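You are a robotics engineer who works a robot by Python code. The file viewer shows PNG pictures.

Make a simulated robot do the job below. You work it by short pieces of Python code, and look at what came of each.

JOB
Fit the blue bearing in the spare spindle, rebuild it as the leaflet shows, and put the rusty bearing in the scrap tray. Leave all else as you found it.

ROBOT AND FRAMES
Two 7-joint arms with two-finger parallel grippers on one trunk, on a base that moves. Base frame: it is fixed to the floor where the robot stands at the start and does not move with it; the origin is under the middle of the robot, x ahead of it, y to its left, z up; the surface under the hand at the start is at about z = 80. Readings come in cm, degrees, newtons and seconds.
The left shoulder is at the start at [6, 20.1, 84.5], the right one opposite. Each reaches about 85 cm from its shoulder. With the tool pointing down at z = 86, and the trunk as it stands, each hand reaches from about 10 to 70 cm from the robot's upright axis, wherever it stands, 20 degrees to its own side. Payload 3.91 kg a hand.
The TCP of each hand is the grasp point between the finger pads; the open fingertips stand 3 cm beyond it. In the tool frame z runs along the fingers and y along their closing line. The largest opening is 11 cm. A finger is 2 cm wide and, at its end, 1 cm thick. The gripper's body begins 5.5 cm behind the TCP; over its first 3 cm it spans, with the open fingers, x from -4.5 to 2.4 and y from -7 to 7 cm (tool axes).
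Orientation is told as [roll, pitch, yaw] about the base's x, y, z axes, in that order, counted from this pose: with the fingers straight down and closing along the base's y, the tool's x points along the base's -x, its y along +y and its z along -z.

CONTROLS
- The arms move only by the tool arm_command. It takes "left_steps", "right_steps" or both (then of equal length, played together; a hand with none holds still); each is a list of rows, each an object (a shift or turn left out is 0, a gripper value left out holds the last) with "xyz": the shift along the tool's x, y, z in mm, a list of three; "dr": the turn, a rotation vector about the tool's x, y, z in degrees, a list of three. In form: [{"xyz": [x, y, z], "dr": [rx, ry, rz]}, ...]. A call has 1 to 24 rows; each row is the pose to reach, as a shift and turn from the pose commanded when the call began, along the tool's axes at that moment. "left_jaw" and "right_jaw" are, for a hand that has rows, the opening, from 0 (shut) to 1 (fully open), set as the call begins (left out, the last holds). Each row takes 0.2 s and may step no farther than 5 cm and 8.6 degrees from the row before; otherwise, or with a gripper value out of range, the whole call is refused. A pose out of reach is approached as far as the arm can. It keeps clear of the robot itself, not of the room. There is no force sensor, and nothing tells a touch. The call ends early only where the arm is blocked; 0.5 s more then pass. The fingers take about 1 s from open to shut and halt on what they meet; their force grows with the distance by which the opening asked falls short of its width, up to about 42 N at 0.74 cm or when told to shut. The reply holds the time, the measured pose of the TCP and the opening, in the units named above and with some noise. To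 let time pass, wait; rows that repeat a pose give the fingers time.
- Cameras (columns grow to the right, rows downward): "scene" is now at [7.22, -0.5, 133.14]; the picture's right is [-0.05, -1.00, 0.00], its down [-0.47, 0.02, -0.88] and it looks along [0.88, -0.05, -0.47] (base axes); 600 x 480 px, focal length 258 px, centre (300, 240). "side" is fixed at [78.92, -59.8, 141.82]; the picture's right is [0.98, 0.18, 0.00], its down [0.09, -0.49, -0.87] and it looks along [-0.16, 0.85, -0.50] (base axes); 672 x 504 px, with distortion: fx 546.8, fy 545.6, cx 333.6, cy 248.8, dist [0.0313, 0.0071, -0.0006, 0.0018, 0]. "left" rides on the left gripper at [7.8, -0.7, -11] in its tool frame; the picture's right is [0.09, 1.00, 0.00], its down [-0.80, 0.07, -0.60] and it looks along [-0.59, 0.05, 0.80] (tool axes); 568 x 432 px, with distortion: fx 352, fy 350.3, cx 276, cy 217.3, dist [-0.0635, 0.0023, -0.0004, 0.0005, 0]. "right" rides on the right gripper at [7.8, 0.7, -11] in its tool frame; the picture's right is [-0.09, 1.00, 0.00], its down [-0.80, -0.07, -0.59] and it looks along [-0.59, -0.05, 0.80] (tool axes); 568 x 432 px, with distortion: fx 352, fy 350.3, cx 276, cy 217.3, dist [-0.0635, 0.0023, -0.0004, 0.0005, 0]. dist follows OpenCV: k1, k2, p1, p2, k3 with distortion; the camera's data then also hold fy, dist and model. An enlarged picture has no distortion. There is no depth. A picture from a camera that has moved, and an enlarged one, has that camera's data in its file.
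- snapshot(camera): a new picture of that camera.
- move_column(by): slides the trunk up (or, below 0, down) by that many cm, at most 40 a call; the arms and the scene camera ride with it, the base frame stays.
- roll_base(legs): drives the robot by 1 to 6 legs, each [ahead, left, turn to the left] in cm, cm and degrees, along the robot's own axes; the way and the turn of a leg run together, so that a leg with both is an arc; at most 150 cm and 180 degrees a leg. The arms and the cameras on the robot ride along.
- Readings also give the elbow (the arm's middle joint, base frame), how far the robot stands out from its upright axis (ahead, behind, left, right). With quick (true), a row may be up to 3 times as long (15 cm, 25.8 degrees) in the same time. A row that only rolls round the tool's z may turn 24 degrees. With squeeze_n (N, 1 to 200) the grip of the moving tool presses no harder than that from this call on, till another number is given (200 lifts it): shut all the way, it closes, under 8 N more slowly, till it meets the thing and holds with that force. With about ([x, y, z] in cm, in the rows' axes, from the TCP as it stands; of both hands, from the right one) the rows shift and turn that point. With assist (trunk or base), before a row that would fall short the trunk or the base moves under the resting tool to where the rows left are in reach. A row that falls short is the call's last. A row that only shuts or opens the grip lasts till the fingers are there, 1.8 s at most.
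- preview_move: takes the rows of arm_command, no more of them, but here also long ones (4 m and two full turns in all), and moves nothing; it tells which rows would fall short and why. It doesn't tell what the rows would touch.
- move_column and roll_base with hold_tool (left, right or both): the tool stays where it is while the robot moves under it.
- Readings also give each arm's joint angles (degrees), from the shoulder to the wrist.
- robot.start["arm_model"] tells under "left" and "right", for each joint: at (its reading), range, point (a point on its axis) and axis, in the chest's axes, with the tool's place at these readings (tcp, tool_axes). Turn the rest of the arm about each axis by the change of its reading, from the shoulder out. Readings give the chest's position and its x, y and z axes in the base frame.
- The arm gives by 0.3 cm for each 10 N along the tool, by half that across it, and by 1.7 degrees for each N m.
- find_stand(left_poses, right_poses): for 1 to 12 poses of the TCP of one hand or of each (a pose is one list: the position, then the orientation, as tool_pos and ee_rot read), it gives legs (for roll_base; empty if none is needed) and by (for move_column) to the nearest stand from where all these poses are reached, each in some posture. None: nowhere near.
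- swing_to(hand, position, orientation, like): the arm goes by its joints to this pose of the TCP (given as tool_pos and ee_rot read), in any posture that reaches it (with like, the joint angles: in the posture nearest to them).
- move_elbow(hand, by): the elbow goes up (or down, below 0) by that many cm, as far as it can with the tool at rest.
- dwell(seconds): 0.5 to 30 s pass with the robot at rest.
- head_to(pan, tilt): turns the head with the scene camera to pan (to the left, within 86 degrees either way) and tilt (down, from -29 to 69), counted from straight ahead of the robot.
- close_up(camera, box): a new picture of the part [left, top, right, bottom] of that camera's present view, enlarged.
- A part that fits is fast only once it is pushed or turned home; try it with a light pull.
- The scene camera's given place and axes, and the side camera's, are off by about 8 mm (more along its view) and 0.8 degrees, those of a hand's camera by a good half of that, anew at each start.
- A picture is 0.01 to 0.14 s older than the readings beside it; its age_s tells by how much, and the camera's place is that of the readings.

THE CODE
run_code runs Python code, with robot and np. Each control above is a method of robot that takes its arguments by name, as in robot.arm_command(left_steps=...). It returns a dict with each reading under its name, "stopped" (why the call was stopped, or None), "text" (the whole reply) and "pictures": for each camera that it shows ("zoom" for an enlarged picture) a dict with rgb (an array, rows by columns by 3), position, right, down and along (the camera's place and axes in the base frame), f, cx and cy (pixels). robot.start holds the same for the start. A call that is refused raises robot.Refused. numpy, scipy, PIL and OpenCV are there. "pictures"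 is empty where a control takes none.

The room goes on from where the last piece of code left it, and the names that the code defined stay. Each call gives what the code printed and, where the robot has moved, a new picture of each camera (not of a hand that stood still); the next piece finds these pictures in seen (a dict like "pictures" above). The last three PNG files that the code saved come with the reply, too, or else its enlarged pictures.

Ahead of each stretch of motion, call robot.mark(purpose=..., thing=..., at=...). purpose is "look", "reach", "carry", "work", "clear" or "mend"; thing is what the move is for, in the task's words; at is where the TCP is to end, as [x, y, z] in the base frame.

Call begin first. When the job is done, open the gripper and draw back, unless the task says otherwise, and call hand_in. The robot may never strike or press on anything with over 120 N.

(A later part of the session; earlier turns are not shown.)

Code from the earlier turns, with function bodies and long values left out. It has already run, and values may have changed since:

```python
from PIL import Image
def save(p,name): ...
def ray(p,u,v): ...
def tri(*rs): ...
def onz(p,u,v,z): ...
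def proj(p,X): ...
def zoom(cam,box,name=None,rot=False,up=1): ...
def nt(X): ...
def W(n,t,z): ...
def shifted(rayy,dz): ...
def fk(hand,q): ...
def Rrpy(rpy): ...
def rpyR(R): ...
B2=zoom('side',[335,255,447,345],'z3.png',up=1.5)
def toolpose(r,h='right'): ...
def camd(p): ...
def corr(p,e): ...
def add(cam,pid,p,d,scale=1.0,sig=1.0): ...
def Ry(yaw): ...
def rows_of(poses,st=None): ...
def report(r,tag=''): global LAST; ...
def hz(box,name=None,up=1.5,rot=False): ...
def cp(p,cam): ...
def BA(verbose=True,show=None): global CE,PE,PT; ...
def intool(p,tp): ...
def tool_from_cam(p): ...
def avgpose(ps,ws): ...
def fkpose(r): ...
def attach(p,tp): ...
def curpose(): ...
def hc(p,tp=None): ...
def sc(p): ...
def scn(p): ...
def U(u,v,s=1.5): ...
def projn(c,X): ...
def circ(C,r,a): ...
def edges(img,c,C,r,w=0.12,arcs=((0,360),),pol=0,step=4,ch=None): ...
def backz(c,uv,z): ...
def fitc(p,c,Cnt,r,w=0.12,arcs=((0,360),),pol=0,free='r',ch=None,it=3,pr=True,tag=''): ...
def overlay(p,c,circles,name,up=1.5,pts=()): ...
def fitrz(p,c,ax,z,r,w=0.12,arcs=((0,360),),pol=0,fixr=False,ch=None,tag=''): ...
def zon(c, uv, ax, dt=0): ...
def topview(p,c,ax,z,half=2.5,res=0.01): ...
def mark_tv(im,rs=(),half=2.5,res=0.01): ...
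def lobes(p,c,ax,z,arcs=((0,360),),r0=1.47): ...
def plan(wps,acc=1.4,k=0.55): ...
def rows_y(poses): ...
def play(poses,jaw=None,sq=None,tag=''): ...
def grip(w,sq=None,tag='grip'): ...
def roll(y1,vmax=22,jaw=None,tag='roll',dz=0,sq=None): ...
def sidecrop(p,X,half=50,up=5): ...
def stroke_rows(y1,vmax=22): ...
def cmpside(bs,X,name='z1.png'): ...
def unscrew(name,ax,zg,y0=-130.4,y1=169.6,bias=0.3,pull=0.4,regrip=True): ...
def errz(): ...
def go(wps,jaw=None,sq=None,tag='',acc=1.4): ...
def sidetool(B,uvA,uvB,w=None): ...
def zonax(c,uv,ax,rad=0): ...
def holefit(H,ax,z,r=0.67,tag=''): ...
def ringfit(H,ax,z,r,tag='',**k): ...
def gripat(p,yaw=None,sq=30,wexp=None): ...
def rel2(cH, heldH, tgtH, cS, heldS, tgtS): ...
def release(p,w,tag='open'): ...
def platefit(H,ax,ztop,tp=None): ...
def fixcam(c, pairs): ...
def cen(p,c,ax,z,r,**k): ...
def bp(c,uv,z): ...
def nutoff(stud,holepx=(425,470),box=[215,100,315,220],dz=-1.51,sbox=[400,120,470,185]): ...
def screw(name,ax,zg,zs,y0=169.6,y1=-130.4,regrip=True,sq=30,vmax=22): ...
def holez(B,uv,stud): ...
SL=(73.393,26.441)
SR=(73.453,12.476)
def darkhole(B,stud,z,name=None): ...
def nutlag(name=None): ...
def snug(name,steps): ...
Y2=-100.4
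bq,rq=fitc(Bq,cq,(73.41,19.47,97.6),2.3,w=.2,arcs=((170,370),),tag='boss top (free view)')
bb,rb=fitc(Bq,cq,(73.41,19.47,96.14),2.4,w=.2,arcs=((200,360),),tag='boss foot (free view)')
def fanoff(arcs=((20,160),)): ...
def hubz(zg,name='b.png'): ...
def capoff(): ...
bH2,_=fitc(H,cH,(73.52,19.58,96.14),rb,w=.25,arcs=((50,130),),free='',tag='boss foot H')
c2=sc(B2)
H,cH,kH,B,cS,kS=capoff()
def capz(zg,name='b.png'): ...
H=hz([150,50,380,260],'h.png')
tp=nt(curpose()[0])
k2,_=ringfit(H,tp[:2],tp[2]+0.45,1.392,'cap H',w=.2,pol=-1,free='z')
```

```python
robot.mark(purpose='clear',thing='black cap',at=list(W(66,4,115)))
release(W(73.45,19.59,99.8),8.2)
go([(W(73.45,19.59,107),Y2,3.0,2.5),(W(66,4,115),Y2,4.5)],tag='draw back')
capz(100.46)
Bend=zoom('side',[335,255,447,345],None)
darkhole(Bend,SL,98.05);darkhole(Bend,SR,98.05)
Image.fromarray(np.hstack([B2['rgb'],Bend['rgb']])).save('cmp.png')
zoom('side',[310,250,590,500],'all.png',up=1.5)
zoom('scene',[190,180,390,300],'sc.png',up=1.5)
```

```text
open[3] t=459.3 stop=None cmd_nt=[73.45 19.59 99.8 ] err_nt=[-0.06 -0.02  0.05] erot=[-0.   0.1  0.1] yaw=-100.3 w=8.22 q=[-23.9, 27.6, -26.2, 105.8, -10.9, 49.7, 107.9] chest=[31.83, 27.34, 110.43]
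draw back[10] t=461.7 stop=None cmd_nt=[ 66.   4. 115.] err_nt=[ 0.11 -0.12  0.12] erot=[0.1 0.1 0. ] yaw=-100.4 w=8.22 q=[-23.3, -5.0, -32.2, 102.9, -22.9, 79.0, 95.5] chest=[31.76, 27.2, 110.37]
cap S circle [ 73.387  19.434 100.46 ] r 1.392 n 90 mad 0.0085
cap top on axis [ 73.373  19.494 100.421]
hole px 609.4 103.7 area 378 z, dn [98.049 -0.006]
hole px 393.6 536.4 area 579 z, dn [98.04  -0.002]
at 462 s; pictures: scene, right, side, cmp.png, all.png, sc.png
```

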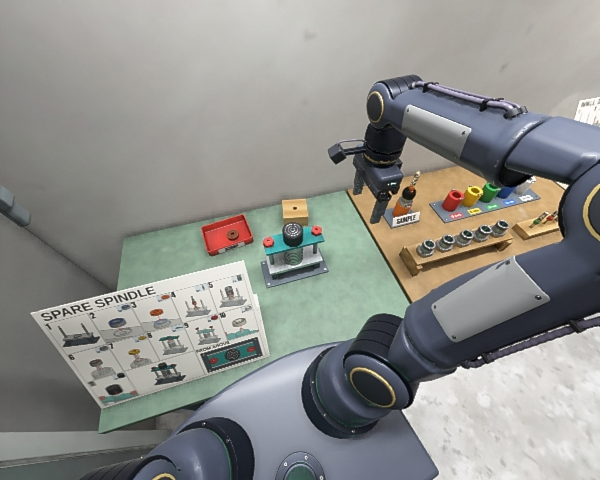

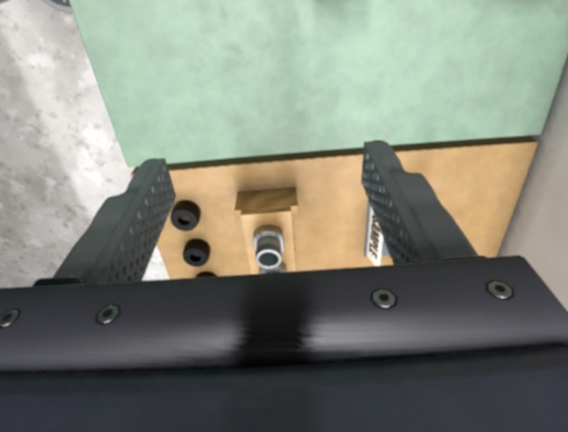

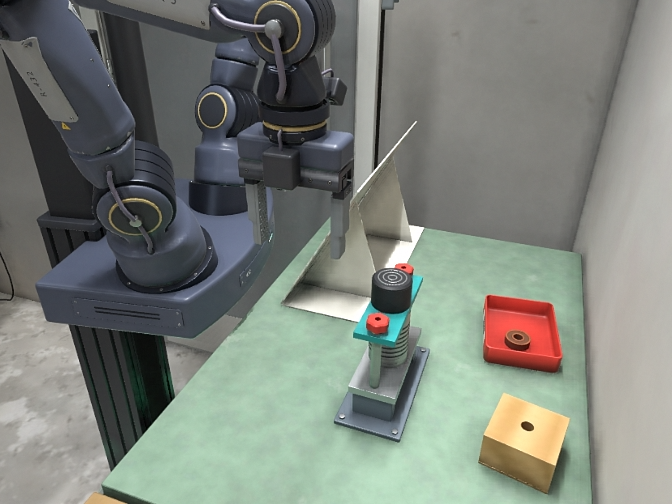

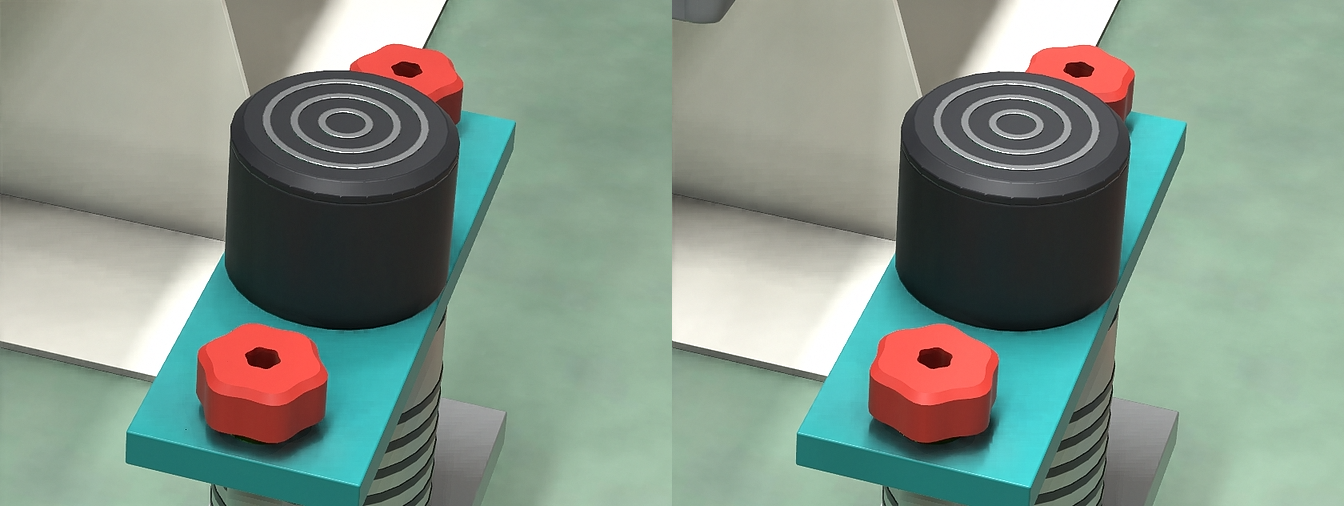

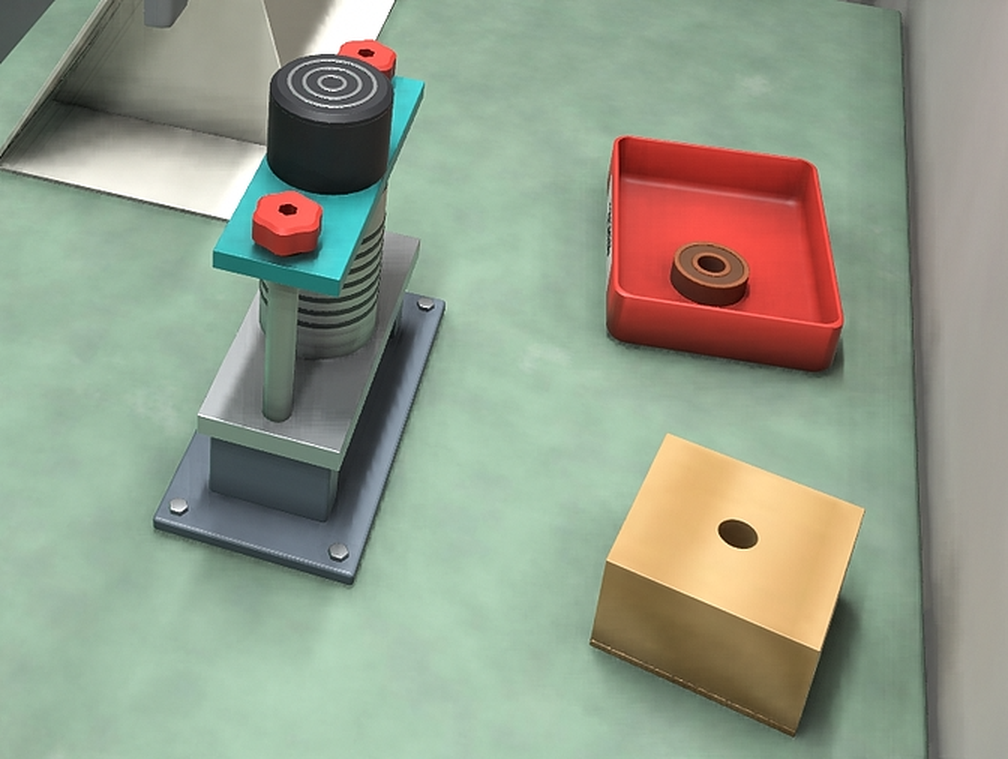

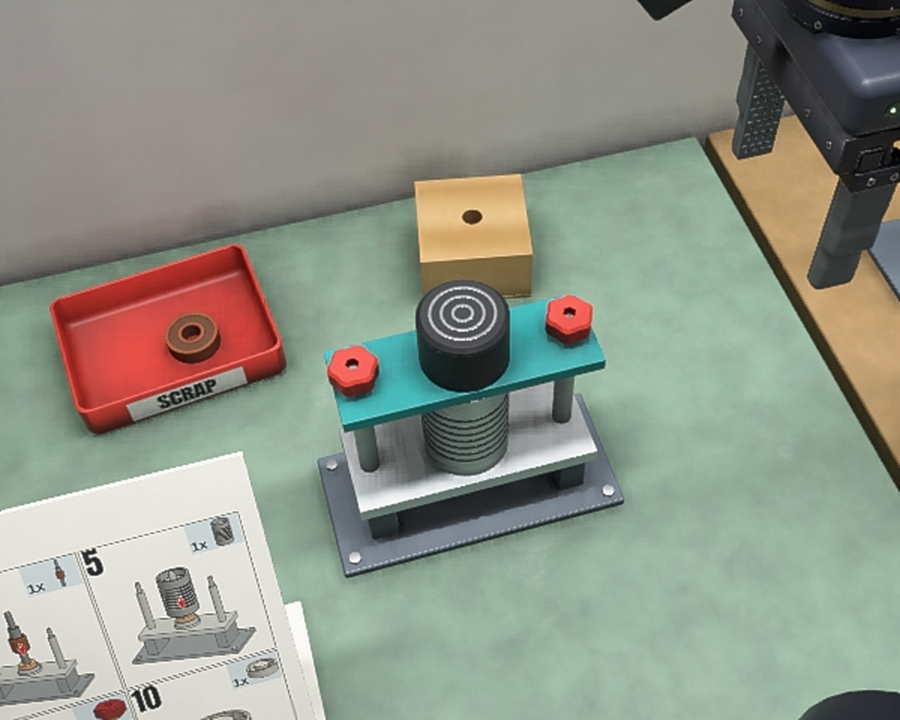

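```python
s0=robot.start['pictures']['side']['rgb'];s1=robot.snapshot(camera='side')['pictures']['side']['rgb']
Image.fromarray(np.hstack([s0,s1])).save('startend.png')
```

```text
at 462 s; pictures: startend.png
```

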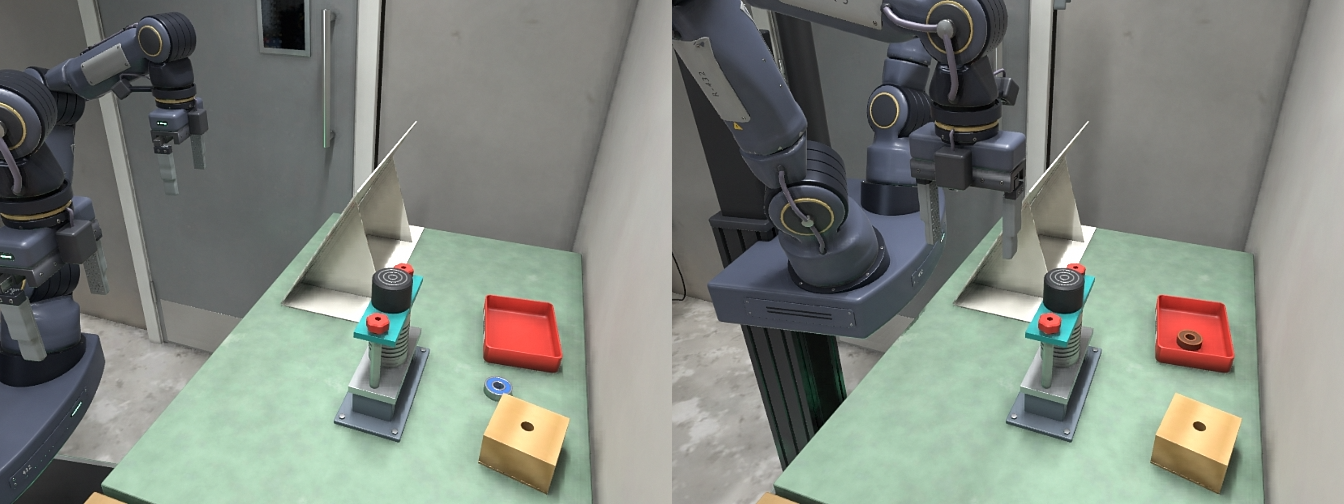

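Request:
hand_in()

```text
Handed in.
```

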